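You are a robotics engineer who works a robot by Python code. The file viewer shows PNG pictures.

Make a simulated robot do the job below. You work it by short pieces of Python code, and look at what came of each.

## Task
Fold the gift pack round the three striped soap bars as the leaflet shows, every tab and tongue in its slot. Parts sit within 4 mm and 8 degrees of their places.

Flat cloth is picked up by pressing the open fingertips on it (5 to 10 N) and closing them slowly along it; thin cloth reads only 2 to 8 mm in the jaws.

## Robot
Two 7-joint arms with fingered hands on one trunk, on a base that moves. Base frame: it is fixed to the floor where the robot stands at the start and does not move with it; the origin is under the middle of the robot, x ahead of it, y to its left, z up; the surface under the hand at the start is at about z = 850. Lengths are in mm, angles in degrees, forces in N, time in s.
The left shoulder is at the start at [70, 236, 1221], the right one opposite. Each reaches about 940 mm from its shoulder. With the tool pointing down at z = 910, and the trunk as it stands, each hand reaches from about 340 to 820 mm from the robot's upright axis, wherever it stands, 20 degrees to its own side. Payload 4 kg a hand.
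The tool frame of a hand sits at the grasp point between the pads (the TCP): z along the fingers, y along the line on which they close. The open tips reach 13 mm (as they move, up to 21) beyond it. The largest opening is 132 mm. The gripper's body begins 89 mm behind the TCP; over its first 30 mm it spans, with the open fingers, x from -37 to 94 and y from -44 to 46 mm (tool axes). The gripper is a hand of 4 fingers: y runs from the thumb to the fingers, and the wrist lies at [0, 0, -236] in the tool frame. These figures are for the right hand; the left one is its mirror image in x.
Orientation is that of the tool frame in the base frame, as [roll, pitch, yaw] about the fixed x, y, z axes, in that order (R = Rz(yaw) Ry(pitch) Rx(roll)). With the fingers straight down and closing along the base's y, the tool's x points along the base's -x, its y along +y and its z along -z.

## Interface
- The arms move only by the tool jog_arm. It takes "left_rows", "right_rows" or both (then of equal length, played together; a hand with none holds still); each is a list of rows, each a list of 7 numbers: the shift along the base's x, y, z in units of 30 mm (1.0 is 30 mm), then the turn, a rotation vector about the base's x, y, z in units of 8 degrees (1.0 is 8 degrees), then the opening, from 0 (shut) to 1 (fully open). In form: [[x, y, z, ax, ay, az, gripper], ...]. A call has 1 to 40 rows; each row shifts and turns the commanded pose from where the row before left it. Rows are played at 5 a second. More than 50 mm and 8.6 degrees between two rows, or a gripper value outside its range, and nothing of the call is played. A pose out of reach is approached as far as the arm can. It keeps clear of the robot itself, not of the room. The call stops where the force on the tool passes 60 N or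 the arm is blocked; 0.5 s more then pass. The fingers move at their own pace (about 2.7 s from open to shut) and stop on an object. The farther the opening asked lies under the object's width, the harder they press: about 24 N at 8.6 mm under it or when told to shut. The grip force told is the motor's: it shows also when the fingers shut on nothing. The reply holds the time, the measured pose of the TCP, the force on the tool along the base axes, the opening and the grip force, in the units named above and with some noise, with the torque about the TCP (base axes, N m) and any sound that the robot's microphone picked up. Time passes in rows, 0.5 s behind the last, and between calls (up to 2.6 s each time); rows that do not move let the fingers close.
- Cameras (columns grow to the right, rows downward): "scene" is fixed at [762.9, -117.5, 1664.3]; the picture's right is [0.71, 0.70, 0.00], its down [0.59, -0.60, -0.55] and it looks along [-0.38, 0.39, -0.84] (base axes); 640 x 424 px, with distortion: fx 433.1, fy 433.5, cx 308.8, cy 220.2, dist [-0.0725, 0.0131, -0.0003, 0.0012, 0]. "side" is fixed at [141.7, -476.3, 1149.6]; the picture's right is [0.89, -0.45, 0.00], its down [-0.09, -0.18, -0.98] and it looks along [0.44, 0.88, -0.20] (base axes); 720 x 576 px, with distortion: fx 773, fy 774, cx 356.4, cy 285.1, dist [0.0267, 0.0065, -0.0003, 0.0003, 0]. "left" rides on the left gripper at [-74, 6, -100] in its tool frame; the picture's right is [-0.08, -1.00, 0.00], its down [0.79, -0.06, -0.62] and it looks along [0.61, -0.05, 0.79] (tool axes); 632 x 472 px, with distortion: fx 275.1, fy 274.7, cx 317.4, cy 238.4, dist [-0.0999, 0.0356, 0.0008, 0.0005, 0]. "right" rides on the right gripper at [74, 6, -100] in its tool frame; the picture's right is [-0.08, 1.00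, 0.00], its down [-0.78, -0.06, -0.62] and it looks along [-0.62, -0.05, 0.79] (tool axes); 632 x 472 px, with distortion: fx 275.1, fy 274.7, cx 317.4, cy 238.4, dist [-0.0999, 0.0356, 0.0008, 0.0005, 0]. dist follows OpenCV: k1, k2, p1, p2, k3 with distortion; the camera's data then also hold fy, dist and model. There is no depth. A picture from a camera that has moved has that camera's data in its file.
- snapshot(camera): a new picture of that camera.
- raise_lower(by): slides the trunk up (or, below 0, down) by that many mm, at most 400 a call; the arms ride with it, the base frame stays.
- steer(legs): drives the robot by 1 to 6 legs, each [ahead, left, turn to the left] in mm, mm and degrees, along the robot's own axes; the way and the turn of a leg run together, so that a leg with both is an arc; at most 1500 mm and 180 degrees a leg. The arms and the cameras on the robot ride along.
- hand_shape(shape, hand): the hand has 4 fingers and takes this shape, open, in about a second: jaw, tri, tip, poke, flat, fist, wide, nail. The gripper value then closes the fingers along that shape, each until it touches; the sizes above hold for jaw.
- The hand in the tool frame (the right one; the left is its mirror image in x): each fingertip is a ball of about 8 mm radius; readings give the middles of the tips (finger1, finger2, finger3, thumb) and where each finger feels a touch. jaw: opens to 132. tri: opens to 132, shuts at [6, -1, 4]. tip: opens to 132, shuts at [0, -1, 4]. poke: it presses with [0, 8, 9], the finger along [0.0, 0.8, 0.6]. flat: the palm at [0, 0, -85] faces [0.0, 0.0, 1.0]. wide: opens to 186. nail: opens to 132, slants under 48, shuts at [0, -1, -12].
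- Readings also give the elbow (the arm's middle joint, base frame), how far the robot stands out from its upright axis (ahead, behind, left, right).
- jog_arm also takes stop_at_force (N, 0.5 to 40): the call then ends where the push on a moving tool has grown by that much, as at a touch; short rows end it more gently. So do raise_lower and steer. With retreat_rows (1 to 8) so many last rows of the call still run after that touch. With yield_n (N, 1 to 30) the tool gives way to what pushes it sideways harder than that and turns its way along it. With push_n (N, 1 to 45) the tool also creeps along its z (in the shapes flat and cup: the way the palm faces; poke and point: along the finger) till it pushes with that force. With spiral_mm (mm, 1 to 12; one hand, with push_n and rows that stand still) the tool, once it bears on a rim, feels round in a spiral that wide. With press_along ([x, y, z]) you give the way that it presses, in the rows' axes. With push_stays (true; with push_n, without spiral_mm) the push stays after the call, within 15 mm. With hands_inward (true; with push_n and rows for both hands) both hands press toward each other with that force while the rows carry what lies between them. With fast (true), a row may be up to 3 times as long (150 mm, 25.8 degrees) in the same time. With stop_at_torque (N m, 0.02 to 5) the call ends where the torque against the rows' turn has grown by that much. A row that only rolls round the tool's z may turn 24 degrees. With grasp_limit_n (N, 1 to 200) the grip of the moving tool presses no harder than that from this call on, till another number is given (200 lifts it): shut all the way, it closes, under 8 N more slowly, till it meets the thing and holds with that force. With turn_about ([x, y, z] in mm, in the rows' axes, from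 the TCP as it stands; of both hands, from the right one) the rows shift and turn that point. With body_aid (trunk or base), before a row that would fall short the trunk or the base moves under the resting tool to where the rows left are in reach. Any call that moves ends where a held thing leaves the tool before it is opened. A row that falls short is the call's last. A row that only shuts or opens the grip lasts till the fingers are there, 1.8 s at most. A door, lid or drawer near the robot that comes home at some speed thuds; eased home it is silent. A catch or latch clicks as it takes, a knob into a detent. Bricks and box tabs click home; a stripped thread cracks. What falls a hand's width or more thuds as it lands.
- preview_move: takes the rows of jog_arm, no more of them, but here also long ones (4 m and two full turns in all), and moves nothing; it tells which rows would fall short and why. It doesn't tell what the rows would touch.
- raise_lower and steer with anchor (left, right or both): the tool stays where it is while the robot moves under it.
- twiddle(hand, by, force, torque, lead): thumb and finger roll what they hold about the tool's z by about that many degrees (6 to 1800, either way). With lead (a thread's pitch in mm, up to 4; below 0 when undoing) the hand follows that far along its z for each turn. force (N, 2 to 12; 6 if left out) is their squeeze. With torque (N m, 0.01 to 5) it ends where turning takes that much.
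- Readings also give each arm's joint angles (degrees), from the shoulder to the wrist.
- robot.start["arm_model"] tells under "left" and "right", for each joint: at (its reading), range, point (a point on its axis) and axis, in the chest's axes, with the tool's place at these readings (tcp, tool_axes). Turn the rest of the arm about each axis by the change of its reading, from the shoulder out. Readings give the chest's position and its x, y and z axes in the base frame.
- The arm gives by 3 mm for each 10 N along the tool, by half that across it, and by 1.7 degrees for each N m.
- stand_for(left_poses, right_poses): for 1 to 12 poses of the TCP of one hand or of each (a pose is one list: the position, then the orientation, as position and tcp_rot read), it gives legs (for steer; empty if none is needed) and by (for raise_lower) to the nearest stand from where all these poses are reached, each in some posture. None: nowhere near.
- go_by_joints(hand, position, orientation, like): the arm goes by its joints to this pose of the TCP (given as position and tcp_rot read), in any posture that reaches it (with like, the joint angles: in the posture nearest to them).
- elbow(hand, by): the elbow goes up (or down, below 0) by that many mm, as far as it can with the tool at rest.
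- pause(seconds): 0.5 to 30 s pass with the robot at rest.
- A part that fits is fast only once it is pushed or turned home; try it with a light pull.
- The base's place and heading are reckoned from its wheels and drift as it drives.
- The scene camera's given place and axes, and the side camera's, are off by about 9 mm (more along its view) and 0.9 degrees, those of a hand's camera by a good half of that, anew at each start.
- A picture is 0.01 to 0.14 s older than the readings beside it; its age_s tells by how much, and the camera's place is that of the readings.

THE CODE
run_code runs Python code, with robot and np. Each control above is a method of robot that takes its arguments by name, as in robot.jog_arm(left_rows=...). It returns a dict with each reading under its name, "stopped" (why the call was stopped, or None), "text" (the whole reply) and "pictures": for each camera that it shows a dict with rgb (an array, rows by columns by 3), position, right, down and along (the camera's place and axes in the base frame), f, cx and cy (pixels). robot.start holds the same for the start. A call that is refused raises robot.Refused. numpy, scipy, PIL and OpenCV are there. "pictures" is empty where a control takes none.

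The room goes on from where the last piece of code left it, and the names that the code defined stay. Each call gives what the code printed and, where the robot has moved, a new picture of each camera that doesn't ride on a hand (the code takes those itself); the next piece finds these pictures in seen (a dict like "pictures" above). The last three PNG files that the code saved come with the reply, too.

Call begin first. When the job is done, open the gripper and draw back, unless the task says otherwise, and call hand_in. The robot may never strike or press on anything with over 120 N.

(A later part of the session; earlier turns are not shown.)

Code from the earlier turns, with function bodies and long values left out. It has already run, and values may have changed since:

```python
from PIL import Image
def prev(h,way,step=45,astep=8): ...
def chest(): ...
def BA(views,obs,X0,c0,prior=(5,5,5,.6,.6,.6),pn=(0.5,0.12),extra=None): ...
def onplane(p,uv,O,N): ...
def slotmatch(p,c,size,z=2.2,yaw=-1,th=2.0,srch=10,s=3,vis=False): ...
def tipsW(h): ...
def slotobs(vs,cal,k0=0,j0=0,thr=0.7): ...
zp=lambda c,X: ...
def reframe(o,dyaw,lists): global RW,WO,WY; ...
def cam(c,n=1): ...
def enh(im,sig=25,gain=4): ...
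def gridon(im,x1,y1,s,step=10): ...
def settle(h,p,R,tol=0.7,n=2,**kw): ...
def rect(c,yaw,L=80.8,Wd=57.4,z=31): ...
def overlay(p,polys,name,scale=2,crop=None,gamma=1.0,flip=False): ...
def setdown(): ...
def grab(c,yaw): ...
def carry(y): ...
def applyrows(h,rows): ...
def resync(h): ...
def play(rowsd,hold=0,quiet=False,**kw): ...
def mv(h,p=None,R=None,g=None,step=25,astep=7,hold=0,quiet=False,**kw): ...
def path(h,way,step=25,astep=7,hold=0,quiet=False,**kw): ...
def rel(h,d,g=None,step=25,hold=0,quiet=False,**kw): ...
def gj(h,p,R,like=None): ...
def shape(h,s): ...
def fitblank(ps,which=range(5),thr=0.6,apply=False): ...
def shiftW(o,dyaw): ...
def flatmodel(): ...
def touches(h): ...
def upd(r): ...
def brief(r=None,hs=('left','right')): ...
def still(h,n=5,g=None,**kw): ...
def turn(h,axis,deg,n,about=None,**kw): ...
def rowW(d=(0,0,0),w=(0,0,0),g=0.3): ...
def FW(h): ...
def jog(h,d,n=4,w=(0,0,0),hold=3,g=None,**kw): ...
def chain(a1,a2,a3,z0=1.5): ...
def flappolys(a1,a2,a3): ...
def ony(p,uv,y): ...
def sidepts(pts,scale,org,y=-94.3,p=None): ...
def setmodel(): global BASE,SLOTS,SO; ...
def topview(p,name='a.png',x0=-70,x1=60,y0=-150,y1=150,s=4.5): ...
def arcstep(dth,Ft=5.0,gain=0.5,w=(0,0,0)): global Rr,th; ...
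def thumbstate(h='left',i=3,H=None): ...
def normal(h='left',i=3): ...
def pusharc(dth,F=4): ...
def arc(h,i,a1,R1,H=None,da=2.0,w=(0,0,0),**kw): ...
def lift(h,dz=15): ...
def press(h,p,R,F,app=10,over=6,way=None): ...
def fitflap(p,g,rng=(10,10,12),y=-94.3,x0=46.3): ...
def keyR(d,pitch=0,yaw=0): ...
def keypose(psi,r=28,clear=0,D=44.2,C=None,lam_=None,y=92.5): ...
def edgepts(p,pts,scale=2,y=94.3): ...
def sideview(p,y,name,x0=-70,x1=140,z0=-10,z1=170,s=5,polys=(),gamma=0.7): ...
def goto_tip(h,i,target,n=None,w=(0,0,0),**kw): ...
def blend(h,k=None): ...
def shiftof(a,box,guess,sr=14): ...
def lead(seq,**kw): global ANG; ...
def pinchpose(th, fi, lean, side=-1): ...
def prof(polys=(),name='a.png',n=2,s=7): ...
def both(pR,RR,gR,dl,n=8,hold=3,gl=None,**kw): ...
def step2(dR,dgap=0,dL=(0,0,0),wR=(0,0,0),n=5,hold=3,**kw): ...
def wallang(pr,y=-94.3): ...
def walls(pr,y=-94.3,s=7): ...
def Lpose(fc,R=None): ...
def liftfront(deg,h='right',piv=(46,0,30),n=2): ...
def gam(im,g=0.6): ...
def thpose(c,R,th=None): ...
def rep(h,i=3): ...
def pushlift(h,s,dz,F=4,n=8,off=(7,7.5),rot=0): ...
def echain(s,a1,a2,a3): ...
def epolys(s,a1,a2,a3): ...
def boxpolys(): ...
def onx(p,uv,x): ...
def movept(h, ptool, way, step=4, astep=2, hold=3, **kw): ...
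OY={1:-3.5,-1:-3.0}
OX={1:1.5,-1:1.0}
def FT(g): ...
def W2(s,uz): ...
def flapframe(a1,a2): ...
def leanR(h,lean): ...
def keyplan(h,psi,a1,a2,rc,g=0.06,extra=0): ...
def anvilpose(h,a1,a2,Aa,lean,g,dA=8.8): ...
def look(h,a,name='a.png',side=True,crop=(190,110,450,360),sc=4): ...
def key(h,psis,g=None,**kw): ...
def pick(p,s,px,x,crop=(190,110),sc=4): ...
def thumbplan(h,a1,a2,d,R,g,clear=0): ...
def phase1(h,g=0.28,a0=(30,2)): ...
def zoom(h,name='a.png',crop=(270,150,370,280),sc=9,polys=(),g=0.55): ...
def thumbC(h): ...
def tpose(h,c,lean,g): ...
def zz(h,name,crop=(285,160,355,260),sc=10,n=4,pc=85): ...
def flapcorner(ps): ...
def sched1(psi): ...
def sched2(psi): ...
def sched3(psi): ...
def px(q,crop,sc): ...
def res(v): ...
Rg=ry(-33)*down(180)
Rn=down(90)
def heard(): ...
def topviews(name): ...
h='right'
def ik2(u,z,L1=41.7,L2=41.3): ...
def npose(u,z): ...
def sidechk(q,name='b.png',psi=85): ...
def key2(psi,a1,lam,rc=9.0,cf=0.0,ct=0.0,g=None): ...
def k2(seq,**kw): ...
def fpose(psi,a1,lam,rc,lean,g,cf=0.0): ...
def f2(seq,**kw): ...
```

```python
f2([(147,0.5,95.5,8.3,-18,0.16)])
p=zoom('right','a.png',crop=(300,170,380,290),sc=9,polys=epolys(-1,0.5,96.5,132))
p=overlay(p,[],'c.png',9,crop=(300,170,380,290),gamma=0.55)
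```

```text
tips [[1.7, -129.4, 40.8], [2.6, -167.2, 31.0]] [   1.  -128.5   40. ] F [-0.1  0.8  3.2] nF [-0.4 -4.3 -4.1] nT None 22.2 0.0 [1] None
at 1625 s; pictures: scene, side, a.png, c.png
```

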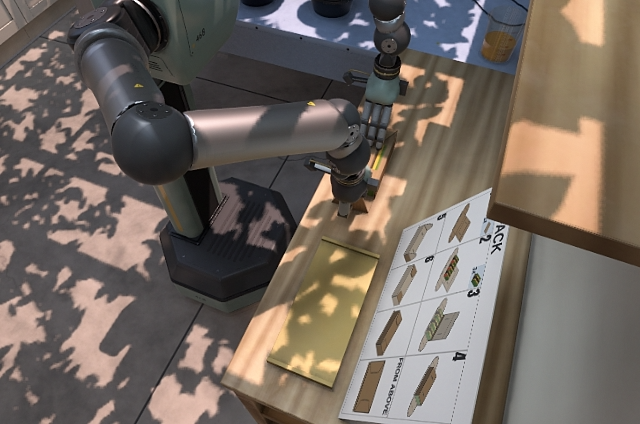

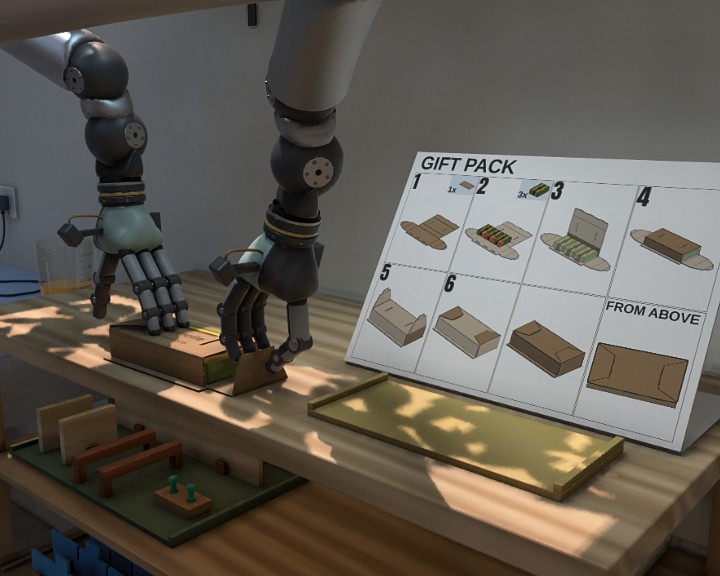

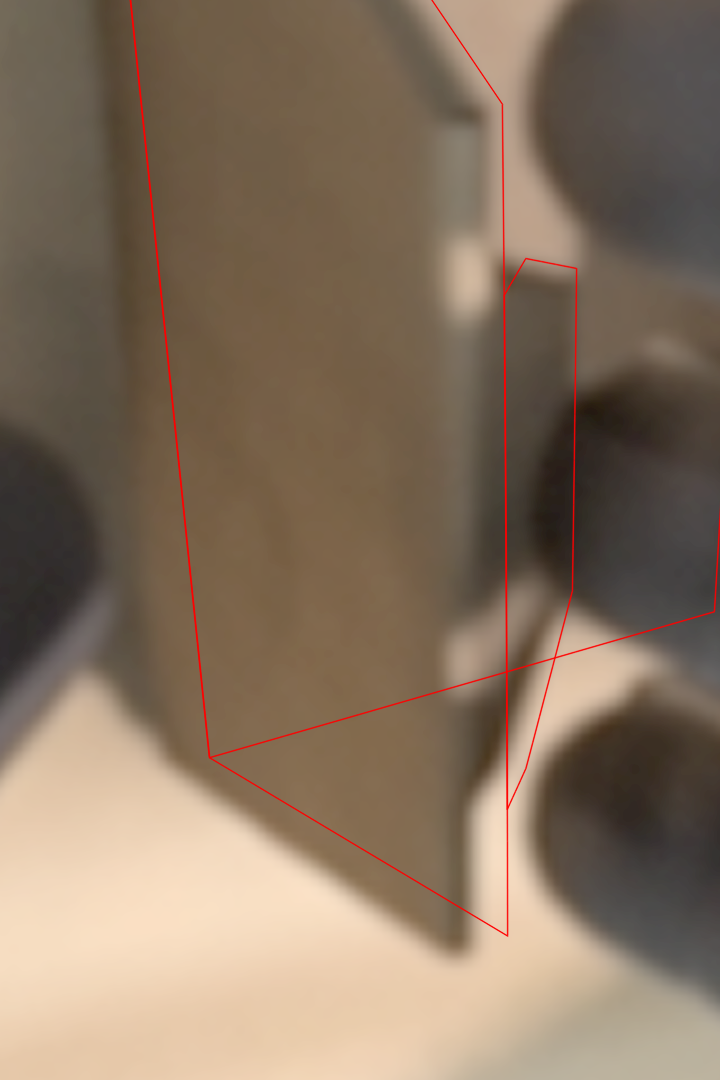

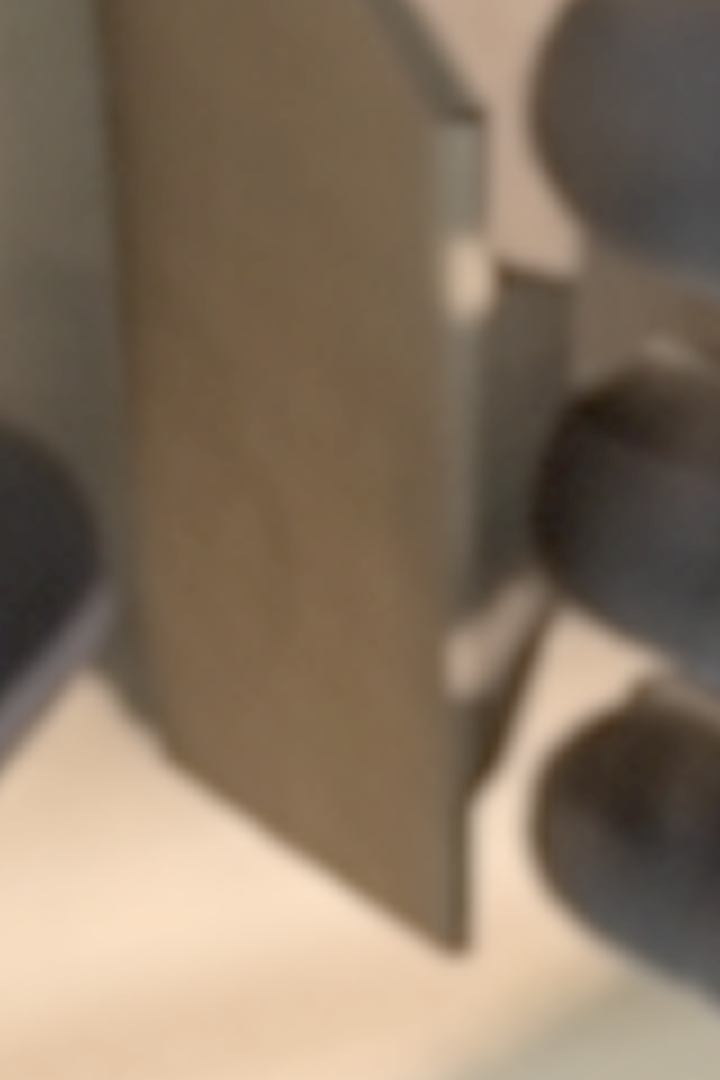

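```python
p=cam('right',6)
def slab(s,a1,a2,a3,t=1.4):
    H2,_,ea,eb=flapframe(a1,a2); H3=H2+41.3*ea; T=H2+42.7*ea
    l=np.radians(a1+a2+a3); ta=np.array([np.cos(l),np.sin(l)]); tb=np.array([np.sin(l),-np.cos(l)])
    f=lambda x,q:[x+OX[s],s*q[0]+OY[s],q[1]]
    o=H3+t*tb
    return [np.array([f(-45,H2+t*eb),f(-26,T+t*eb),f(26,T+t*eb),f(45,H2+t*eb)]),
            np.array([f(-16.2,o),f(-16.2,o+3.5*ta),f(-10.5,o+12.6*ta),f(10.5,o+12.6*ta),f(16.2,o+3.5*ta),f(16.2,o)])]
ims=[]
for lam,psi in ((93,118),(93,125),(93,132)):
    overlay(p,slab(-1,0.5,lam-0.5,psi),'t.png',9,crop=(335,175,380,285),gamma=0.55); ims.append(np.array(Image.open('t.png')))
Image.fromarray(np.hstack(ims)).save('a.png')
import os; os.remove('t.png')
```

```text
at 1625 s; pictures: a.png
```

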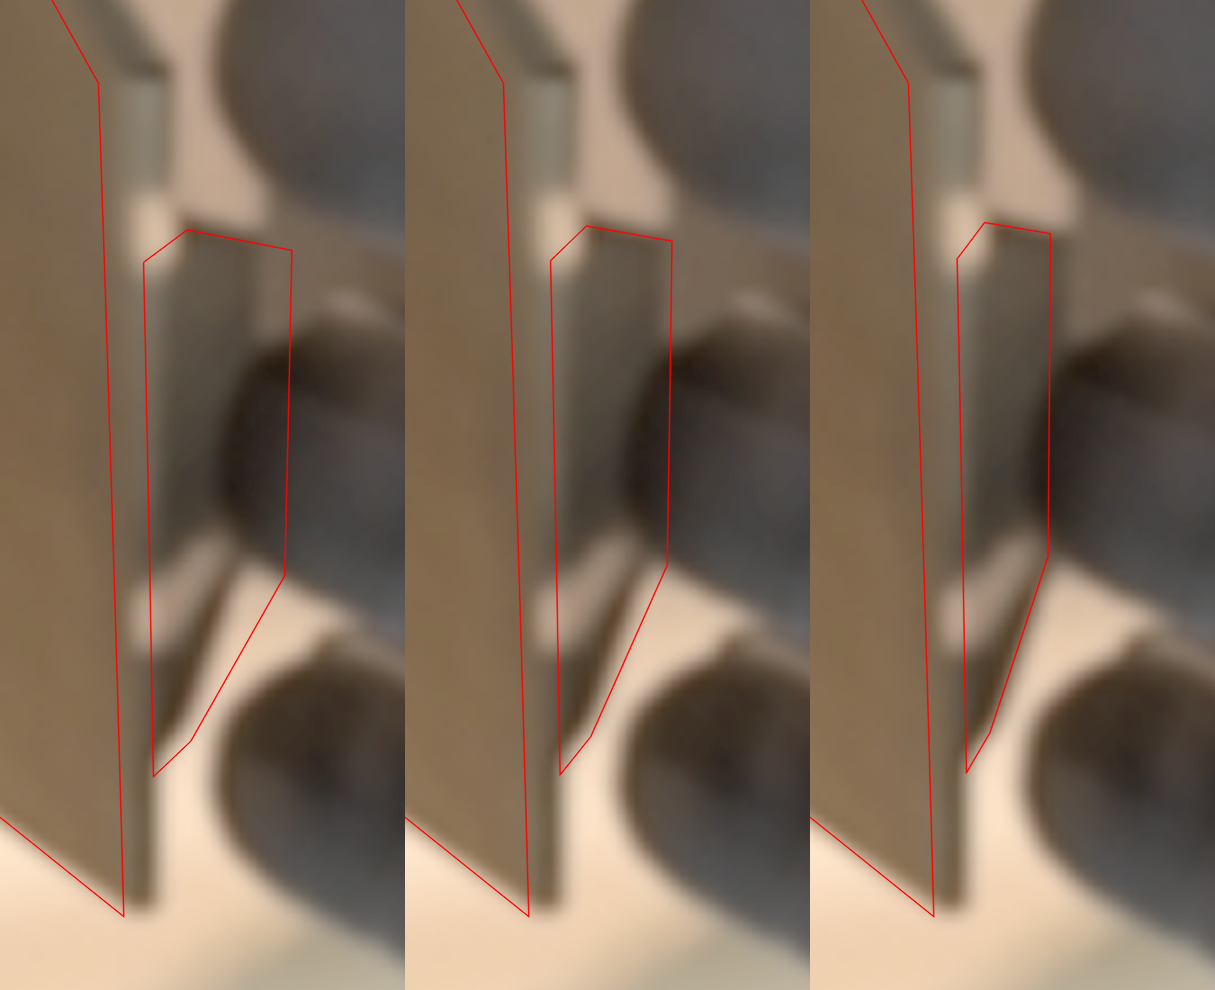

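```python
r=rel(h,(0,1.5,8),step=1.5,quiet=True); rep(h,1)
r=rel(h,(0,0,24),step=3,hold=4,quiet=True); rep(h,1)
p=cam('right',4); overlay(p,slab(-1,14,88,92),'a.png',6,crop=(270,150,420,300),gamma=0.55)
ps=cam('side',4); overlay(ps,slab(-1,14,88,92),'b.png',9,crop=(195,310,305,405),gamma=0.6)
```

```text
r c [   3.3 -126.9   47.4] F [-0.   0.2  0.3] n [-0.8 -3.5 -6.5] [1] None []
r c [   1.4 -126.3   71.4] F [-0.1  0.  -0. ] n None [] None []
at 1629 s; pictures: scene, side, a.png, b.png
```

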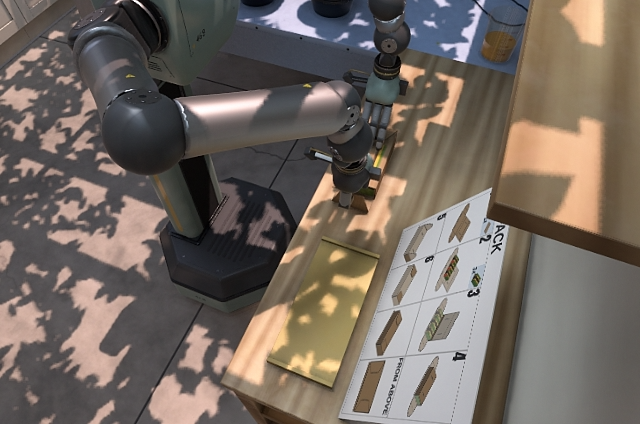

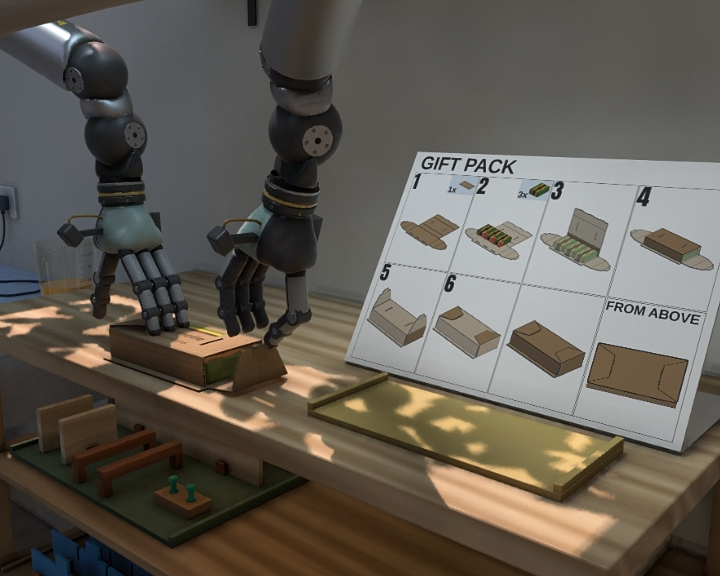

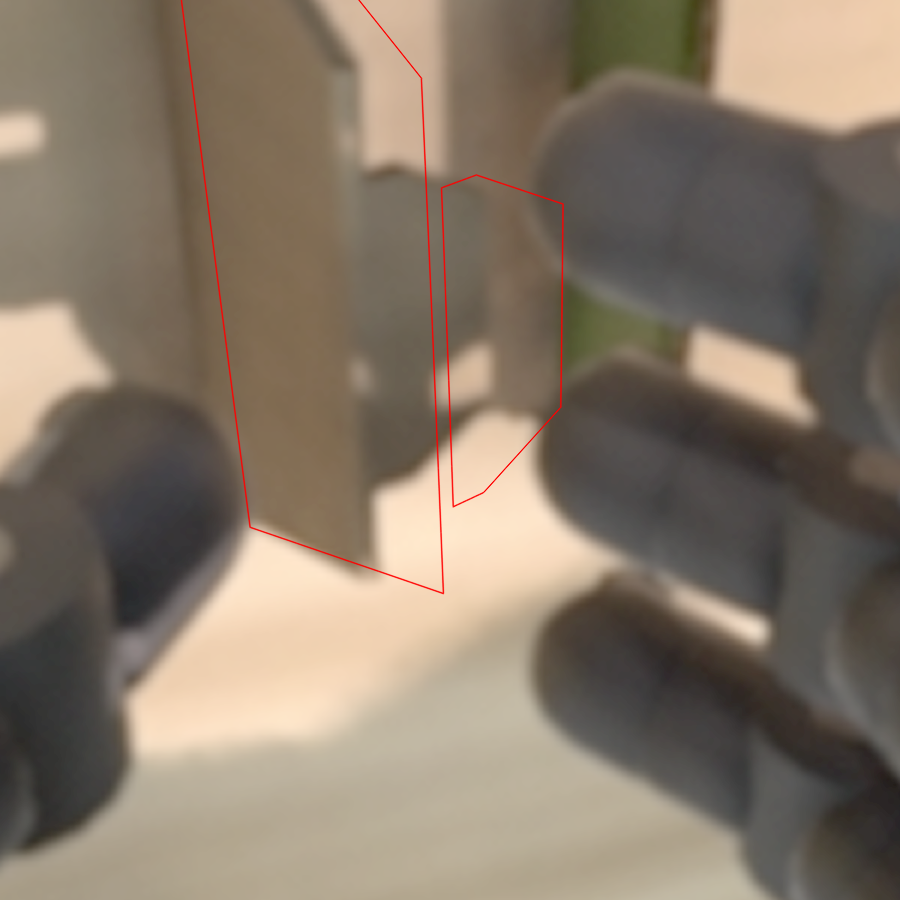

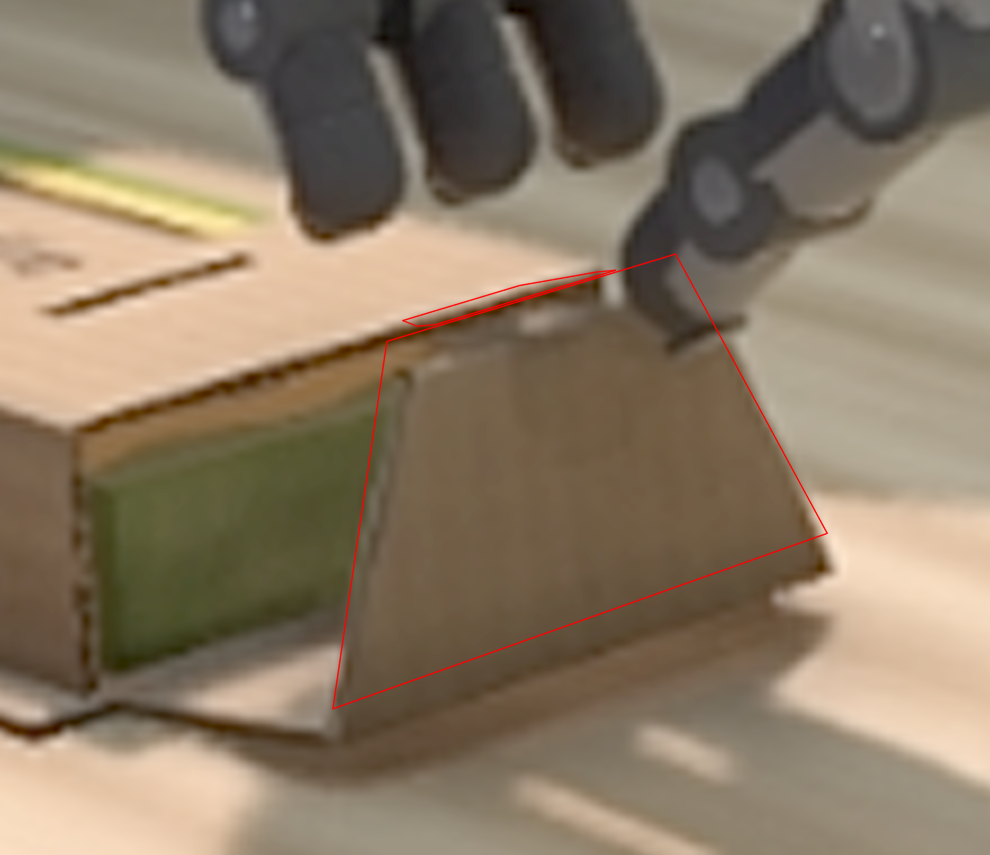

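```python
ims=[]
for psi in (80,92,104):
    overlay(p,slab(-1,7.5,87.5,psi),'t.png',9,crop=(315,150,365,255),gamma=0.55); ims.append(np.array(Image.open('t.png')))
Image.fromarray(np.hstack(ims)).save('a.png'); os.remove('t.png')
overlay(ps,slab(-1,7.5,87.5,92),'b.png',9,crop=(195,310,305,405),gamma=0.6)
print(Rg.as_matrix().round(2), Rn.as_matrix().round(2))
```

```text
[[ 0.8 -0.   0.5]
 [-0.  -1.   0. ]
 [ 0.5 -0.  -0.8]] [[-0. -1.  0.]
 [-1.  0.  0.]
 [-0.  0. -1.]]
at 1629 s; pictures: a.png, b.png
```

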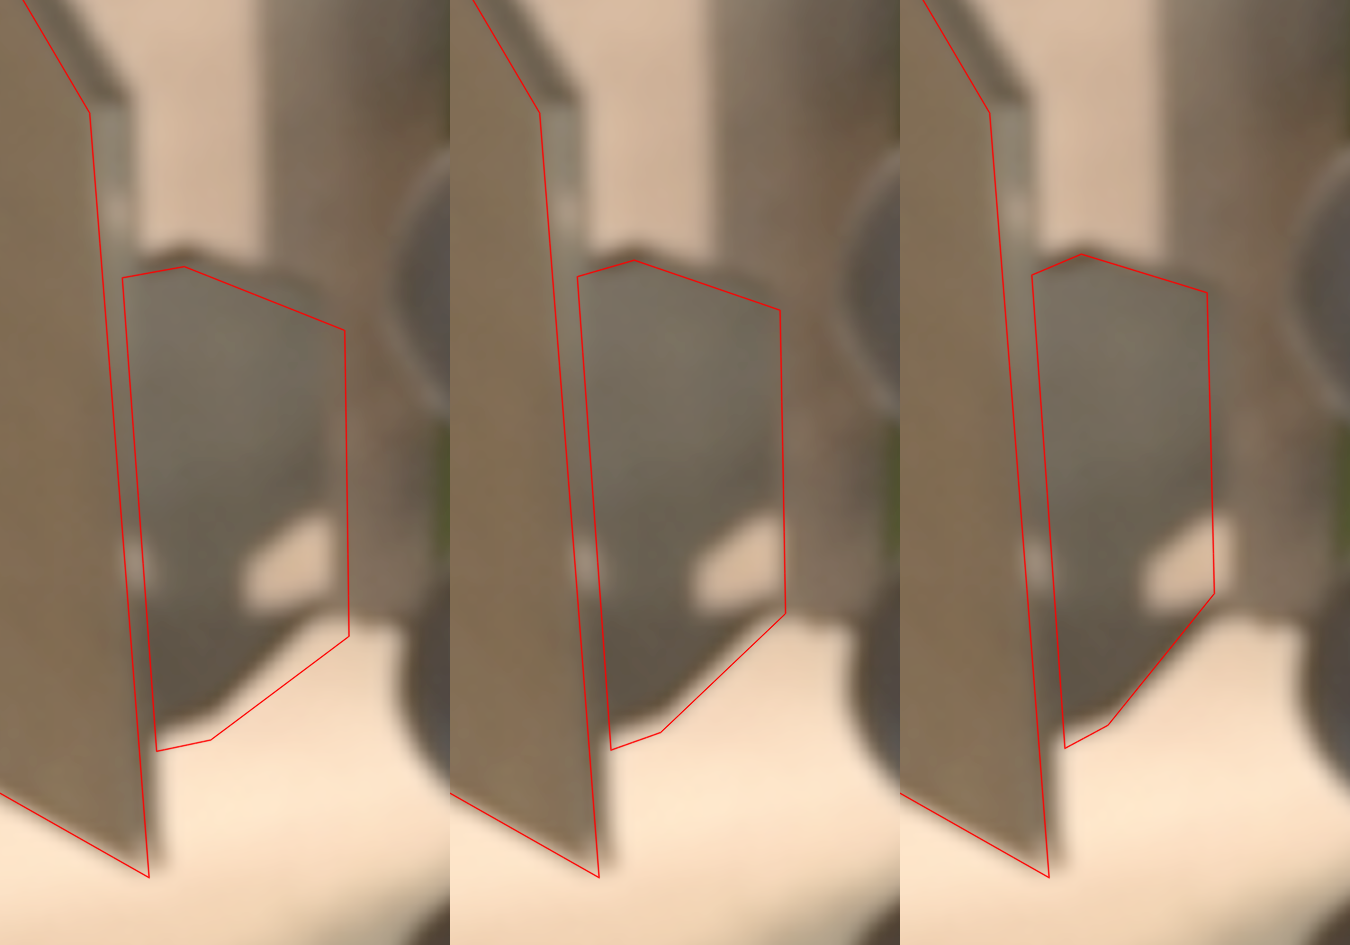

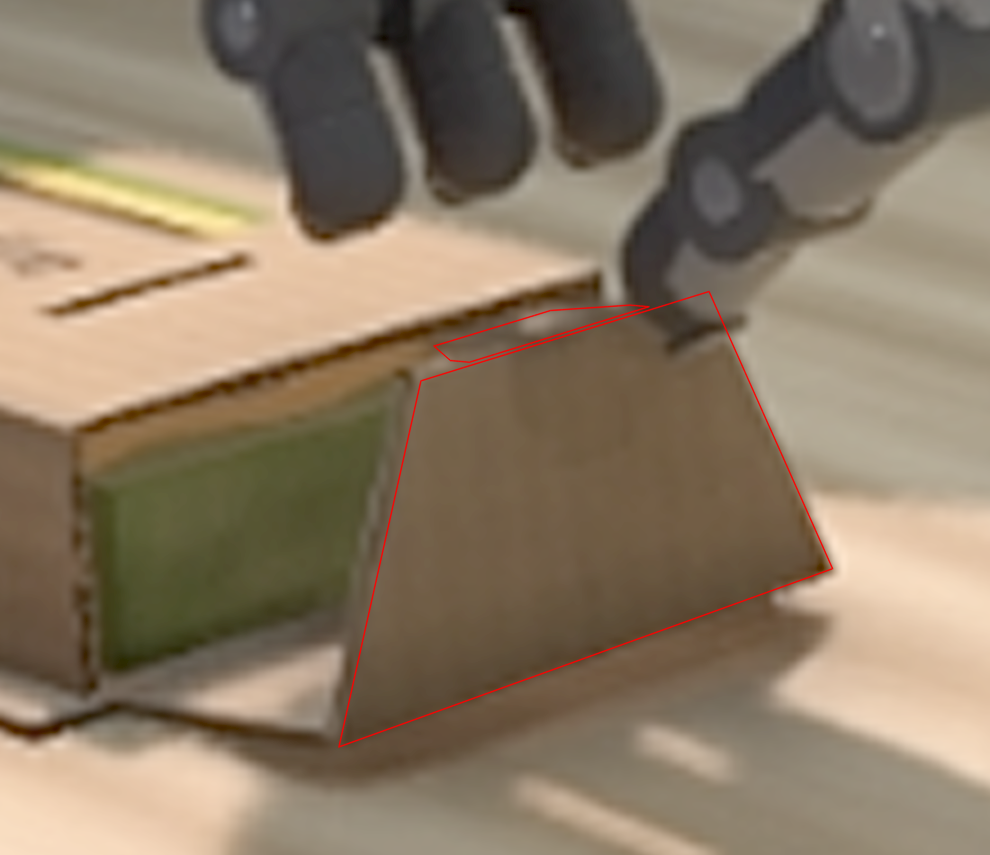

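```python
resync('left'); upd(robot.jog_arm(left_rows=[rowW((0,0,3.5),g=1.0)]*6+[rowW(g=1.0)]*2)); resync('left')
R=leanR('left',-6); press('left',np.array([-2,30,44.])-R.apply([0,74,4.7]),R,15)
print(tipsW('left').round(1)); rep('left',1)
p=cam('right',4); overlay(p,slab(-1,7.5,87.5,95),'a.png',6,crop=(270,150,420,300),gamma=0.55)
```

```text
L [ -0.4 103.7  40.5] z [  0 -14 -99] y [ -1 -99  14] meanF [-0.7  3.  11.7] gap 131.6 gf 0.0 q [ 112   26 -124  107  -53   14   82]
    touch tool [[-23.0, 74.2, 11.3], [0.2, 74.0, 11.4], [22.9, 74.0, 11.1], None] W [[-24.0, 28.8, 39.9], [-0.8, 28.8, 39.8], [21.9, 28.6, 40.1], None]
[[-23.3  29.6  46.3]
 [ -1.   28.7  46. ]
 [ 21.1  27.8  46.3]
 [ -0.  178.5  26.9]]
l c [-1.  28.7 46. ] F [-0.7  3.  11.7] n [ 0.2  0.1 -6.2] [0, 1, 2] None []
at 1636 s; pictures: scene, side, a.png
```

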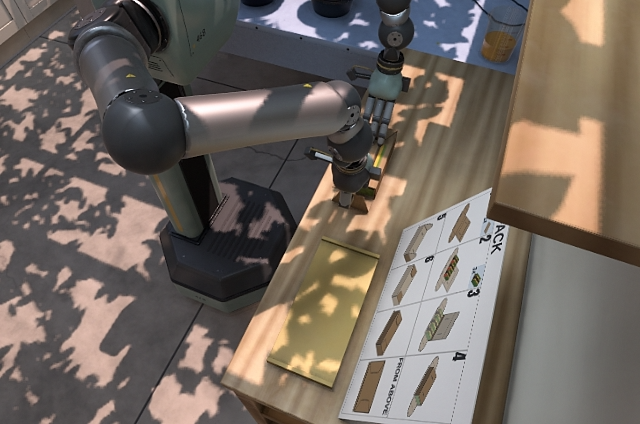

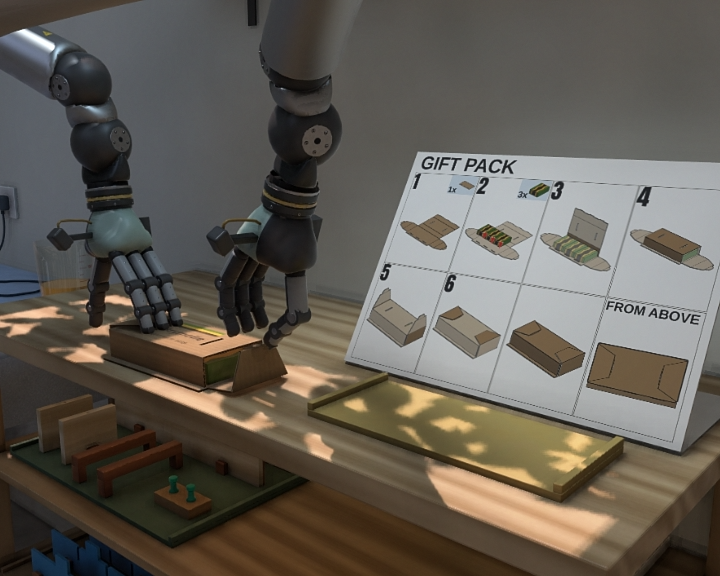

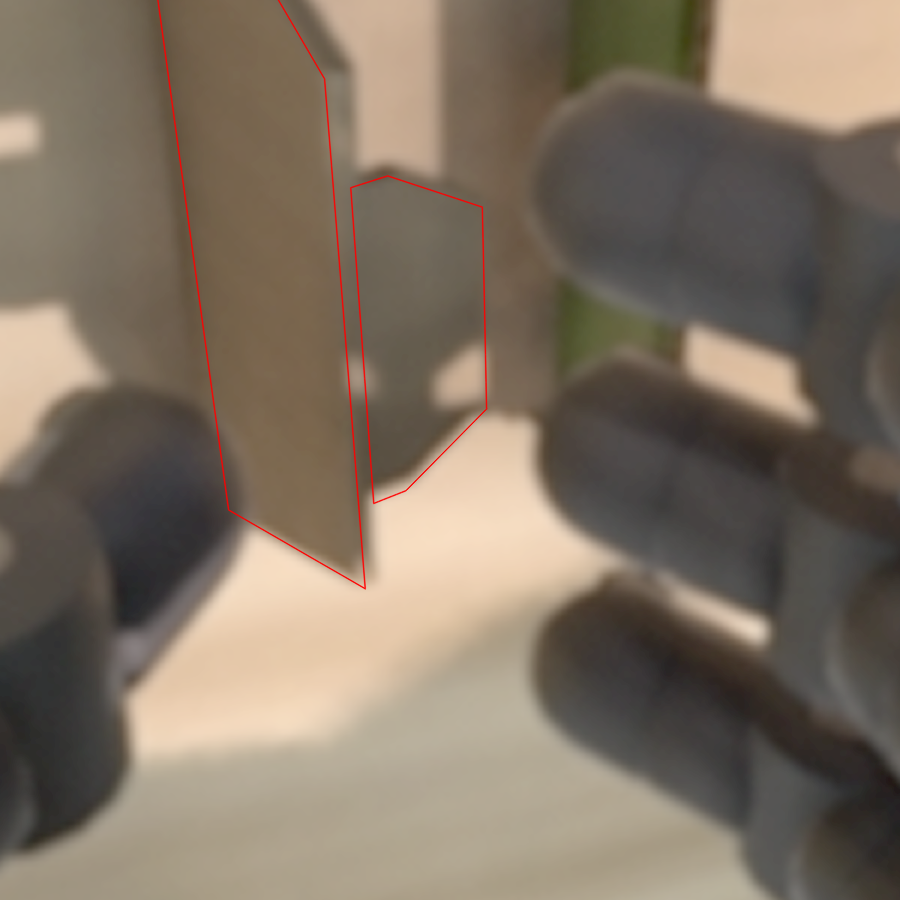

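```python
G=0.28
w=[tpose(h,(1,-159,62),-38,G),thumbplan(h,7.5,87.5,15,leanR(h,-38),G,4)]
prev(h,w)
r=path(h,w[:1],step=5,astep=3,hold=2,stop_at_force=2,quiet=True); rep(h); print(tipsW(h).round(1))
if not r['stopped']:
    r=path(h,w[1:],step=4,astep=3,hold=4,stop_at_force=1.5,quiet=True); rep(h); print(tipsW(h).round(1))
p=cam('right',3); overlay(p,slab(-1,7.5,87.5,95),'a.png',5,crop=(240,130,440,330),gamma=0.55)
overlay(cam('side',3),slab(-1,7.5,87.5,95),'b.png',6,crop=(180,270,360,410),gamma=0.6)
```

```text
PREVIEW 4 rows: every row is in reach
right fingertips at the last pose, as now bent (base frame): [[401.0, 350.0, 902.0], [422.0, 359.0, 902.0], [443.0, 369.0, 902.0], [435.0, 330.0, 880.0]]
r c [   0.5 -159.    61.7] F [-0.1 -0.   0.1] n None [] None []
[[ -22.2 -115.1   95.1]
 [   1.4 -115.3   92.9]
 [  23.9 -115.8   94.5]
 [   0.5 -159.    61.7]]
r c [   0.9 -155.8   21.8] F [-0.3  0.   0.2] n None [] None []
[[ -21.9 -111.9   55.2]
 [   1.7 -112.2   53. ]
 [  24.2 -112.6   54.6]
 [   0.9 -155.8   21.8]]
at 1642 s; pictures: scene, side, a.png, b.png
```

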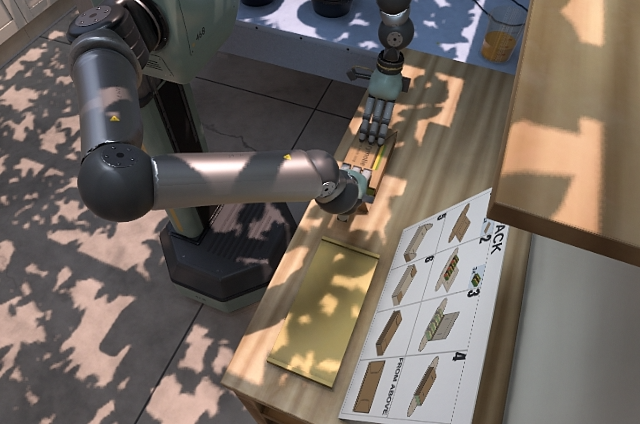

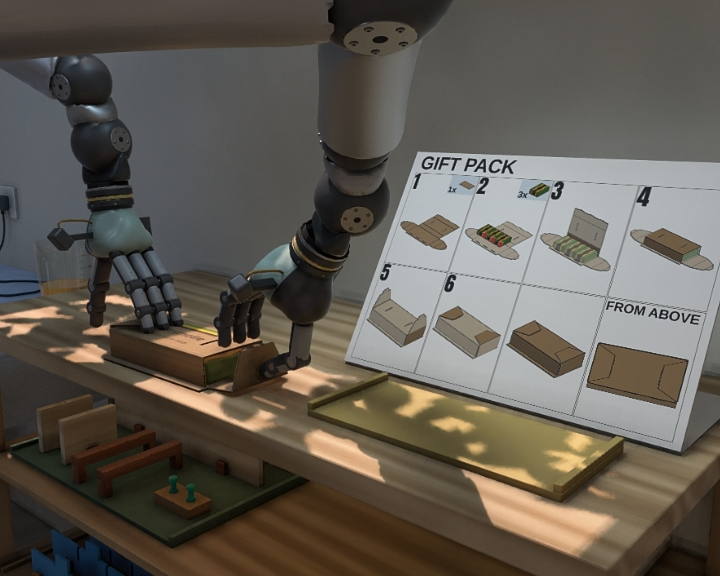

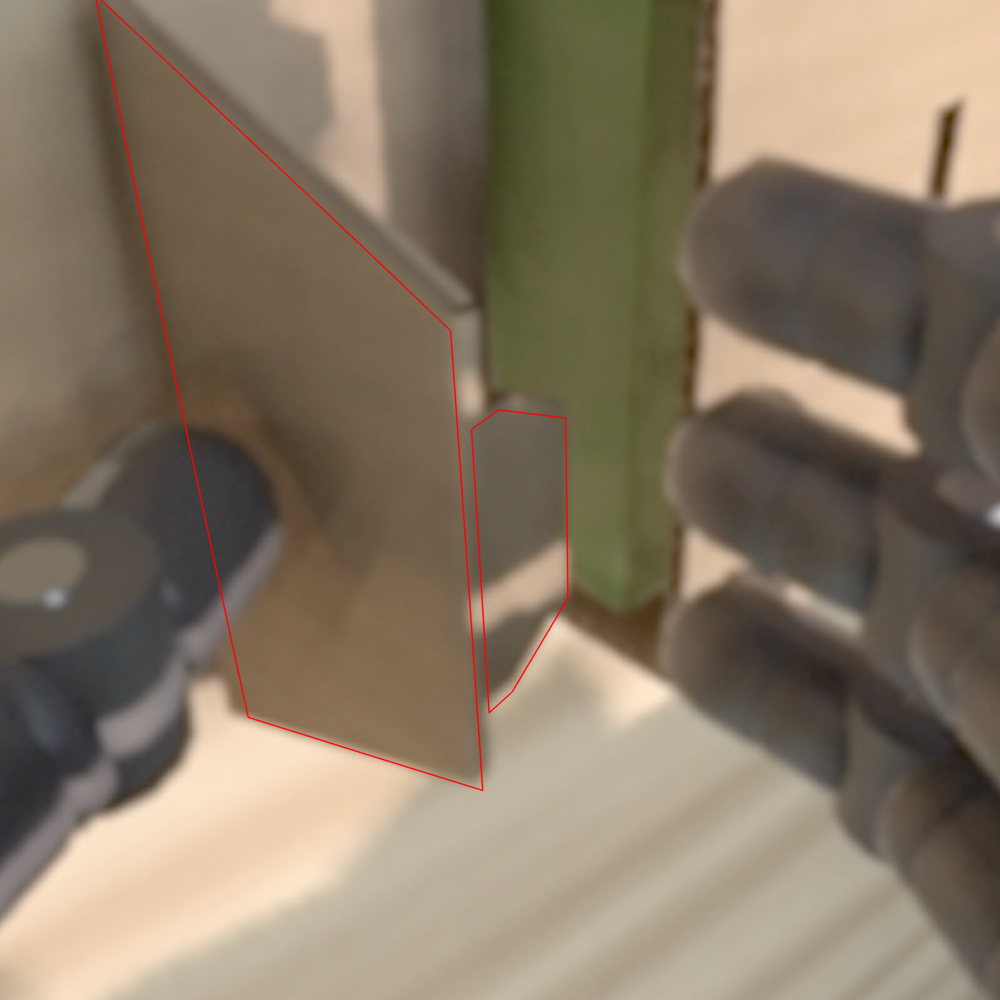

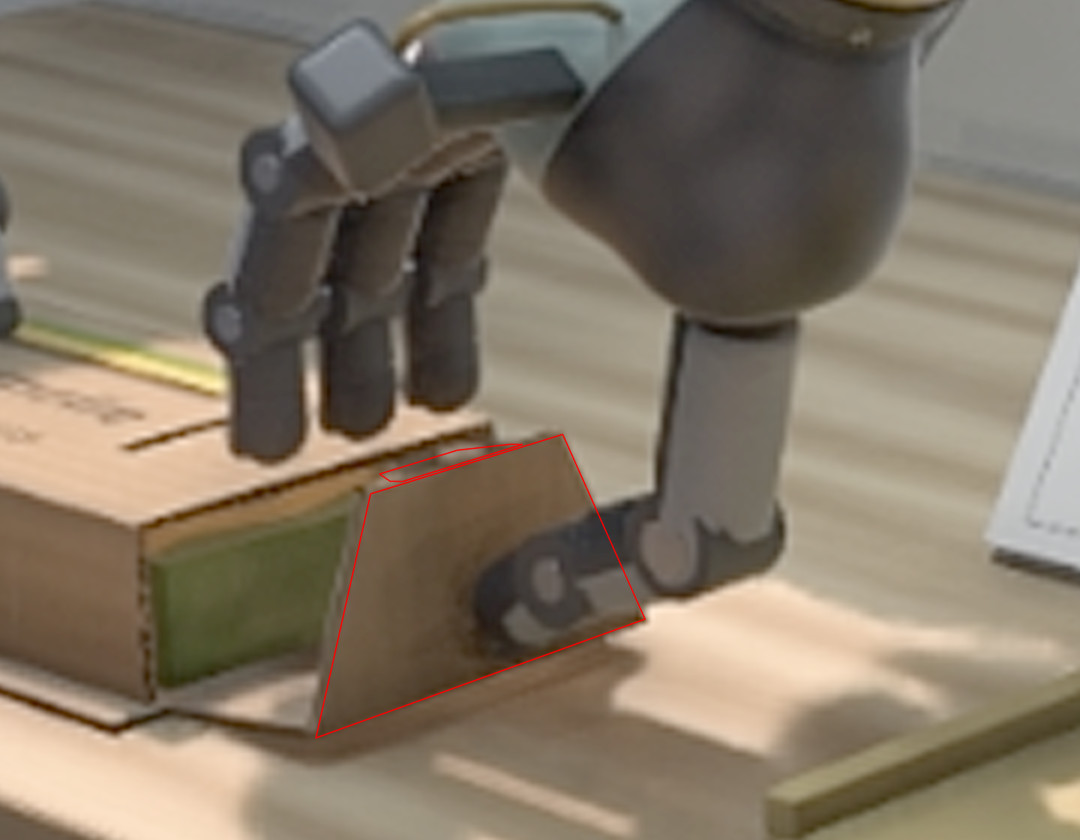

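```python
def tp(seq,**kw):
    r=path(h,[thumbplan(h,a1,a2,d,leanR(h,l),G) for a1,a2,d,l in seq],step=2.0,astep=2,hold=3,quiet=True,**kw); rep(h); return r
r=tp([(9,92,14.5,-38),(15,93,14,-37),(25,94,13.2,-35)],stop_at_force=5)
if not r['stopped']: r=tp([(35,94,12.4,-32),(45,94,11.7,-28)],stop_at_force=5)
p=cam('right',3); overlay(p,slab(-1,45,94,95),'a.png',5,crop=(240,130,440,330),gamma=0.55)
overlay(cam('side',3),slab(-1,45,94,95),'b.png',6,crop=(170,260,350,400),gamma=0.6)
```

```text
r c [   0.9 -144.3   36. ] F [ 0.2 -1.6  0.2] n [ 3.8  6.7 -6.5] [3] None []
r c [   0.8 -131.1   45. ] F [-0.1 -2.9  1.6] n [ 3.9  2.9 -9.7] [3] None []
at 1648 s; pictures: scene, side, a.png, b.png
```

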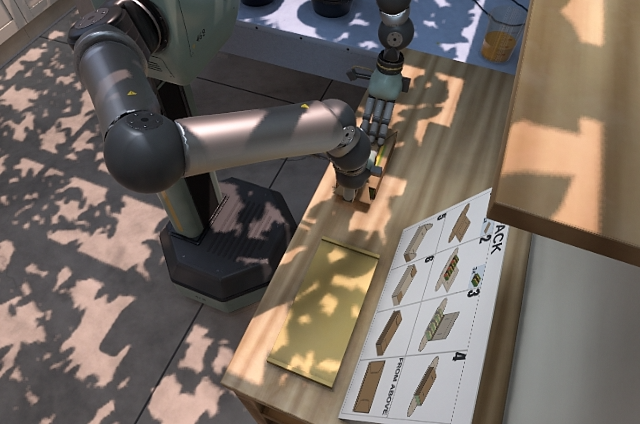

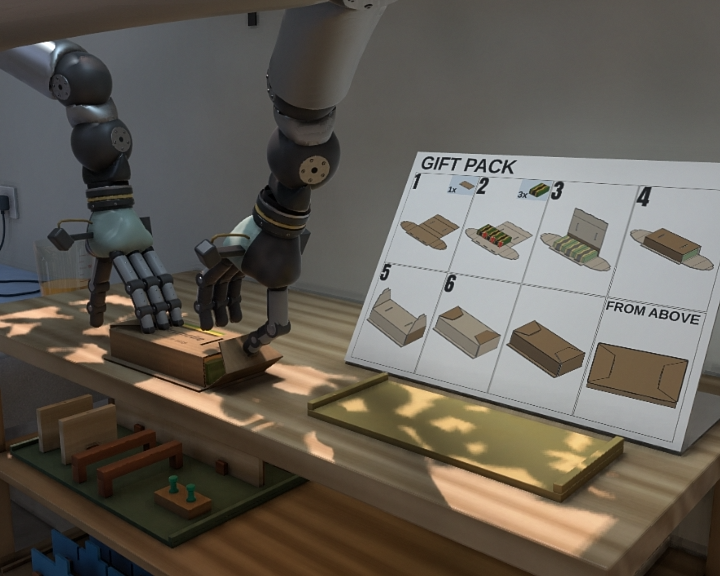

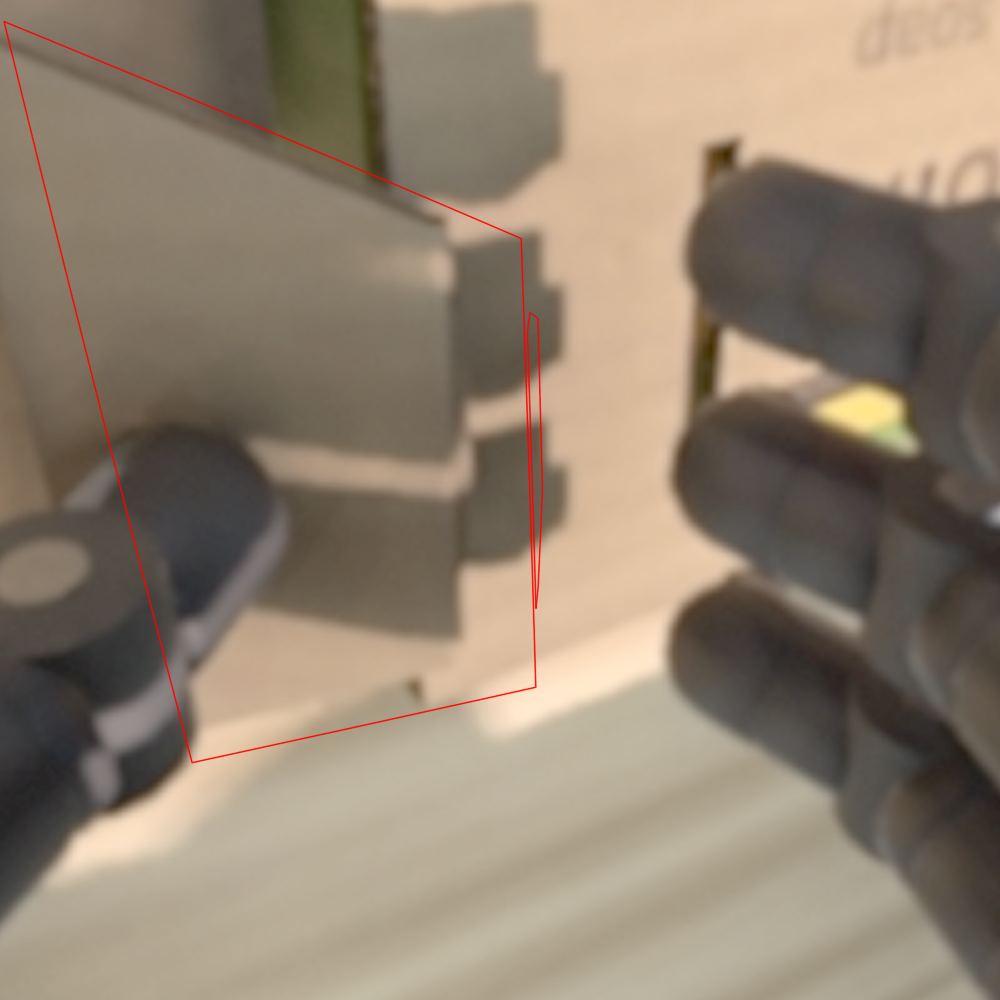

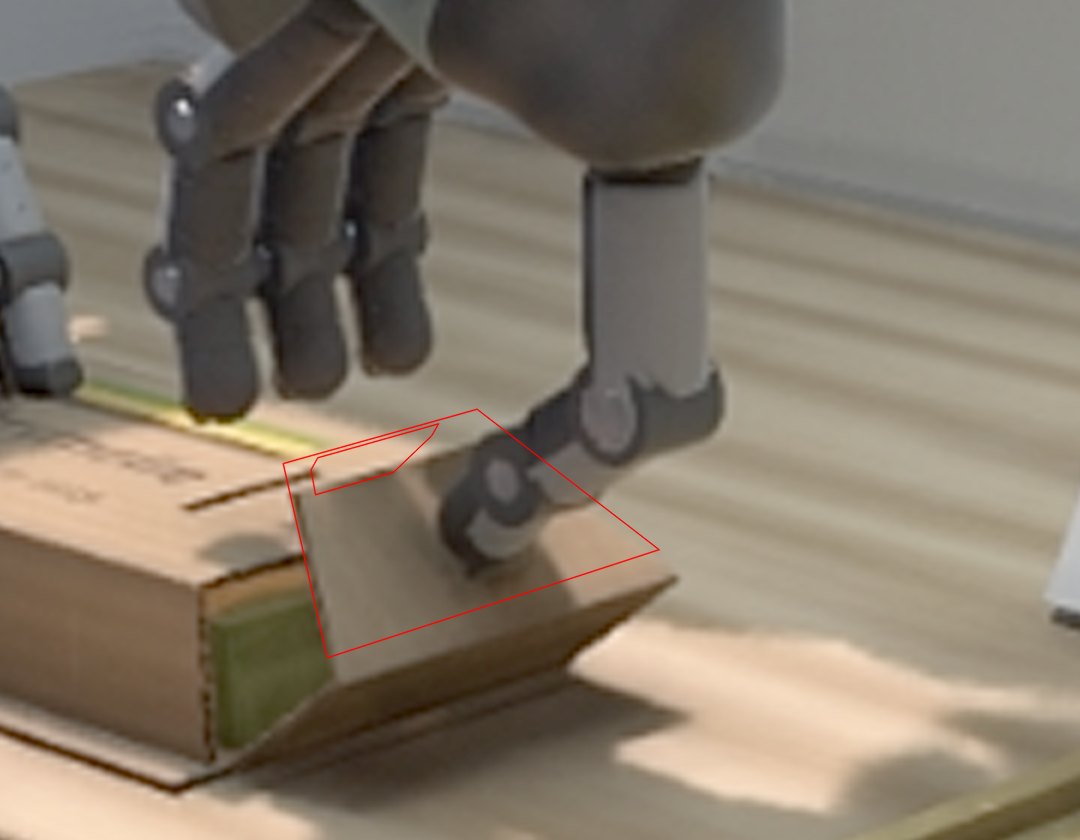

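```python
r=path(h,[tpose(h,(1,-143,47),-30,G),tpose(h,(1,-158,47),-38,G)],step=2.5,astep=2,hold=2,quiet=True); rep(h)
r=path(h,[tpose(h,(1,-168,42),-38,0.55)],step=2.0,astep=2,hold=6,quiet=True); rep(h); print(tipsW(h).round(1))
p=cam('right',3); overlay(p,slab(-1,24,88,95),'a.png',5,crop=(240,130,440,330),gamma=0.55)
overlay(cam('side',3),slab(-1,24,88,95),'b.png',6,crop=(170,260,350,400),gamma=0.6)
```

```text
r c [   0.5 -158.9   46.6] F [-0.1 -0.2 -0.1] n None [] None []
r c [   1.8 -165.8   44.3] F [ 0.1  0.  -0. ] n None [] None []
[[ -21.9  -95.    97.6]
 [   1.9  -94.    96.1]
 [  25.   -94.6   97.7]
 [   1.8 -165.8   44.3]]
at 1654 s; pictures: scene, side, a.png, b.png
```

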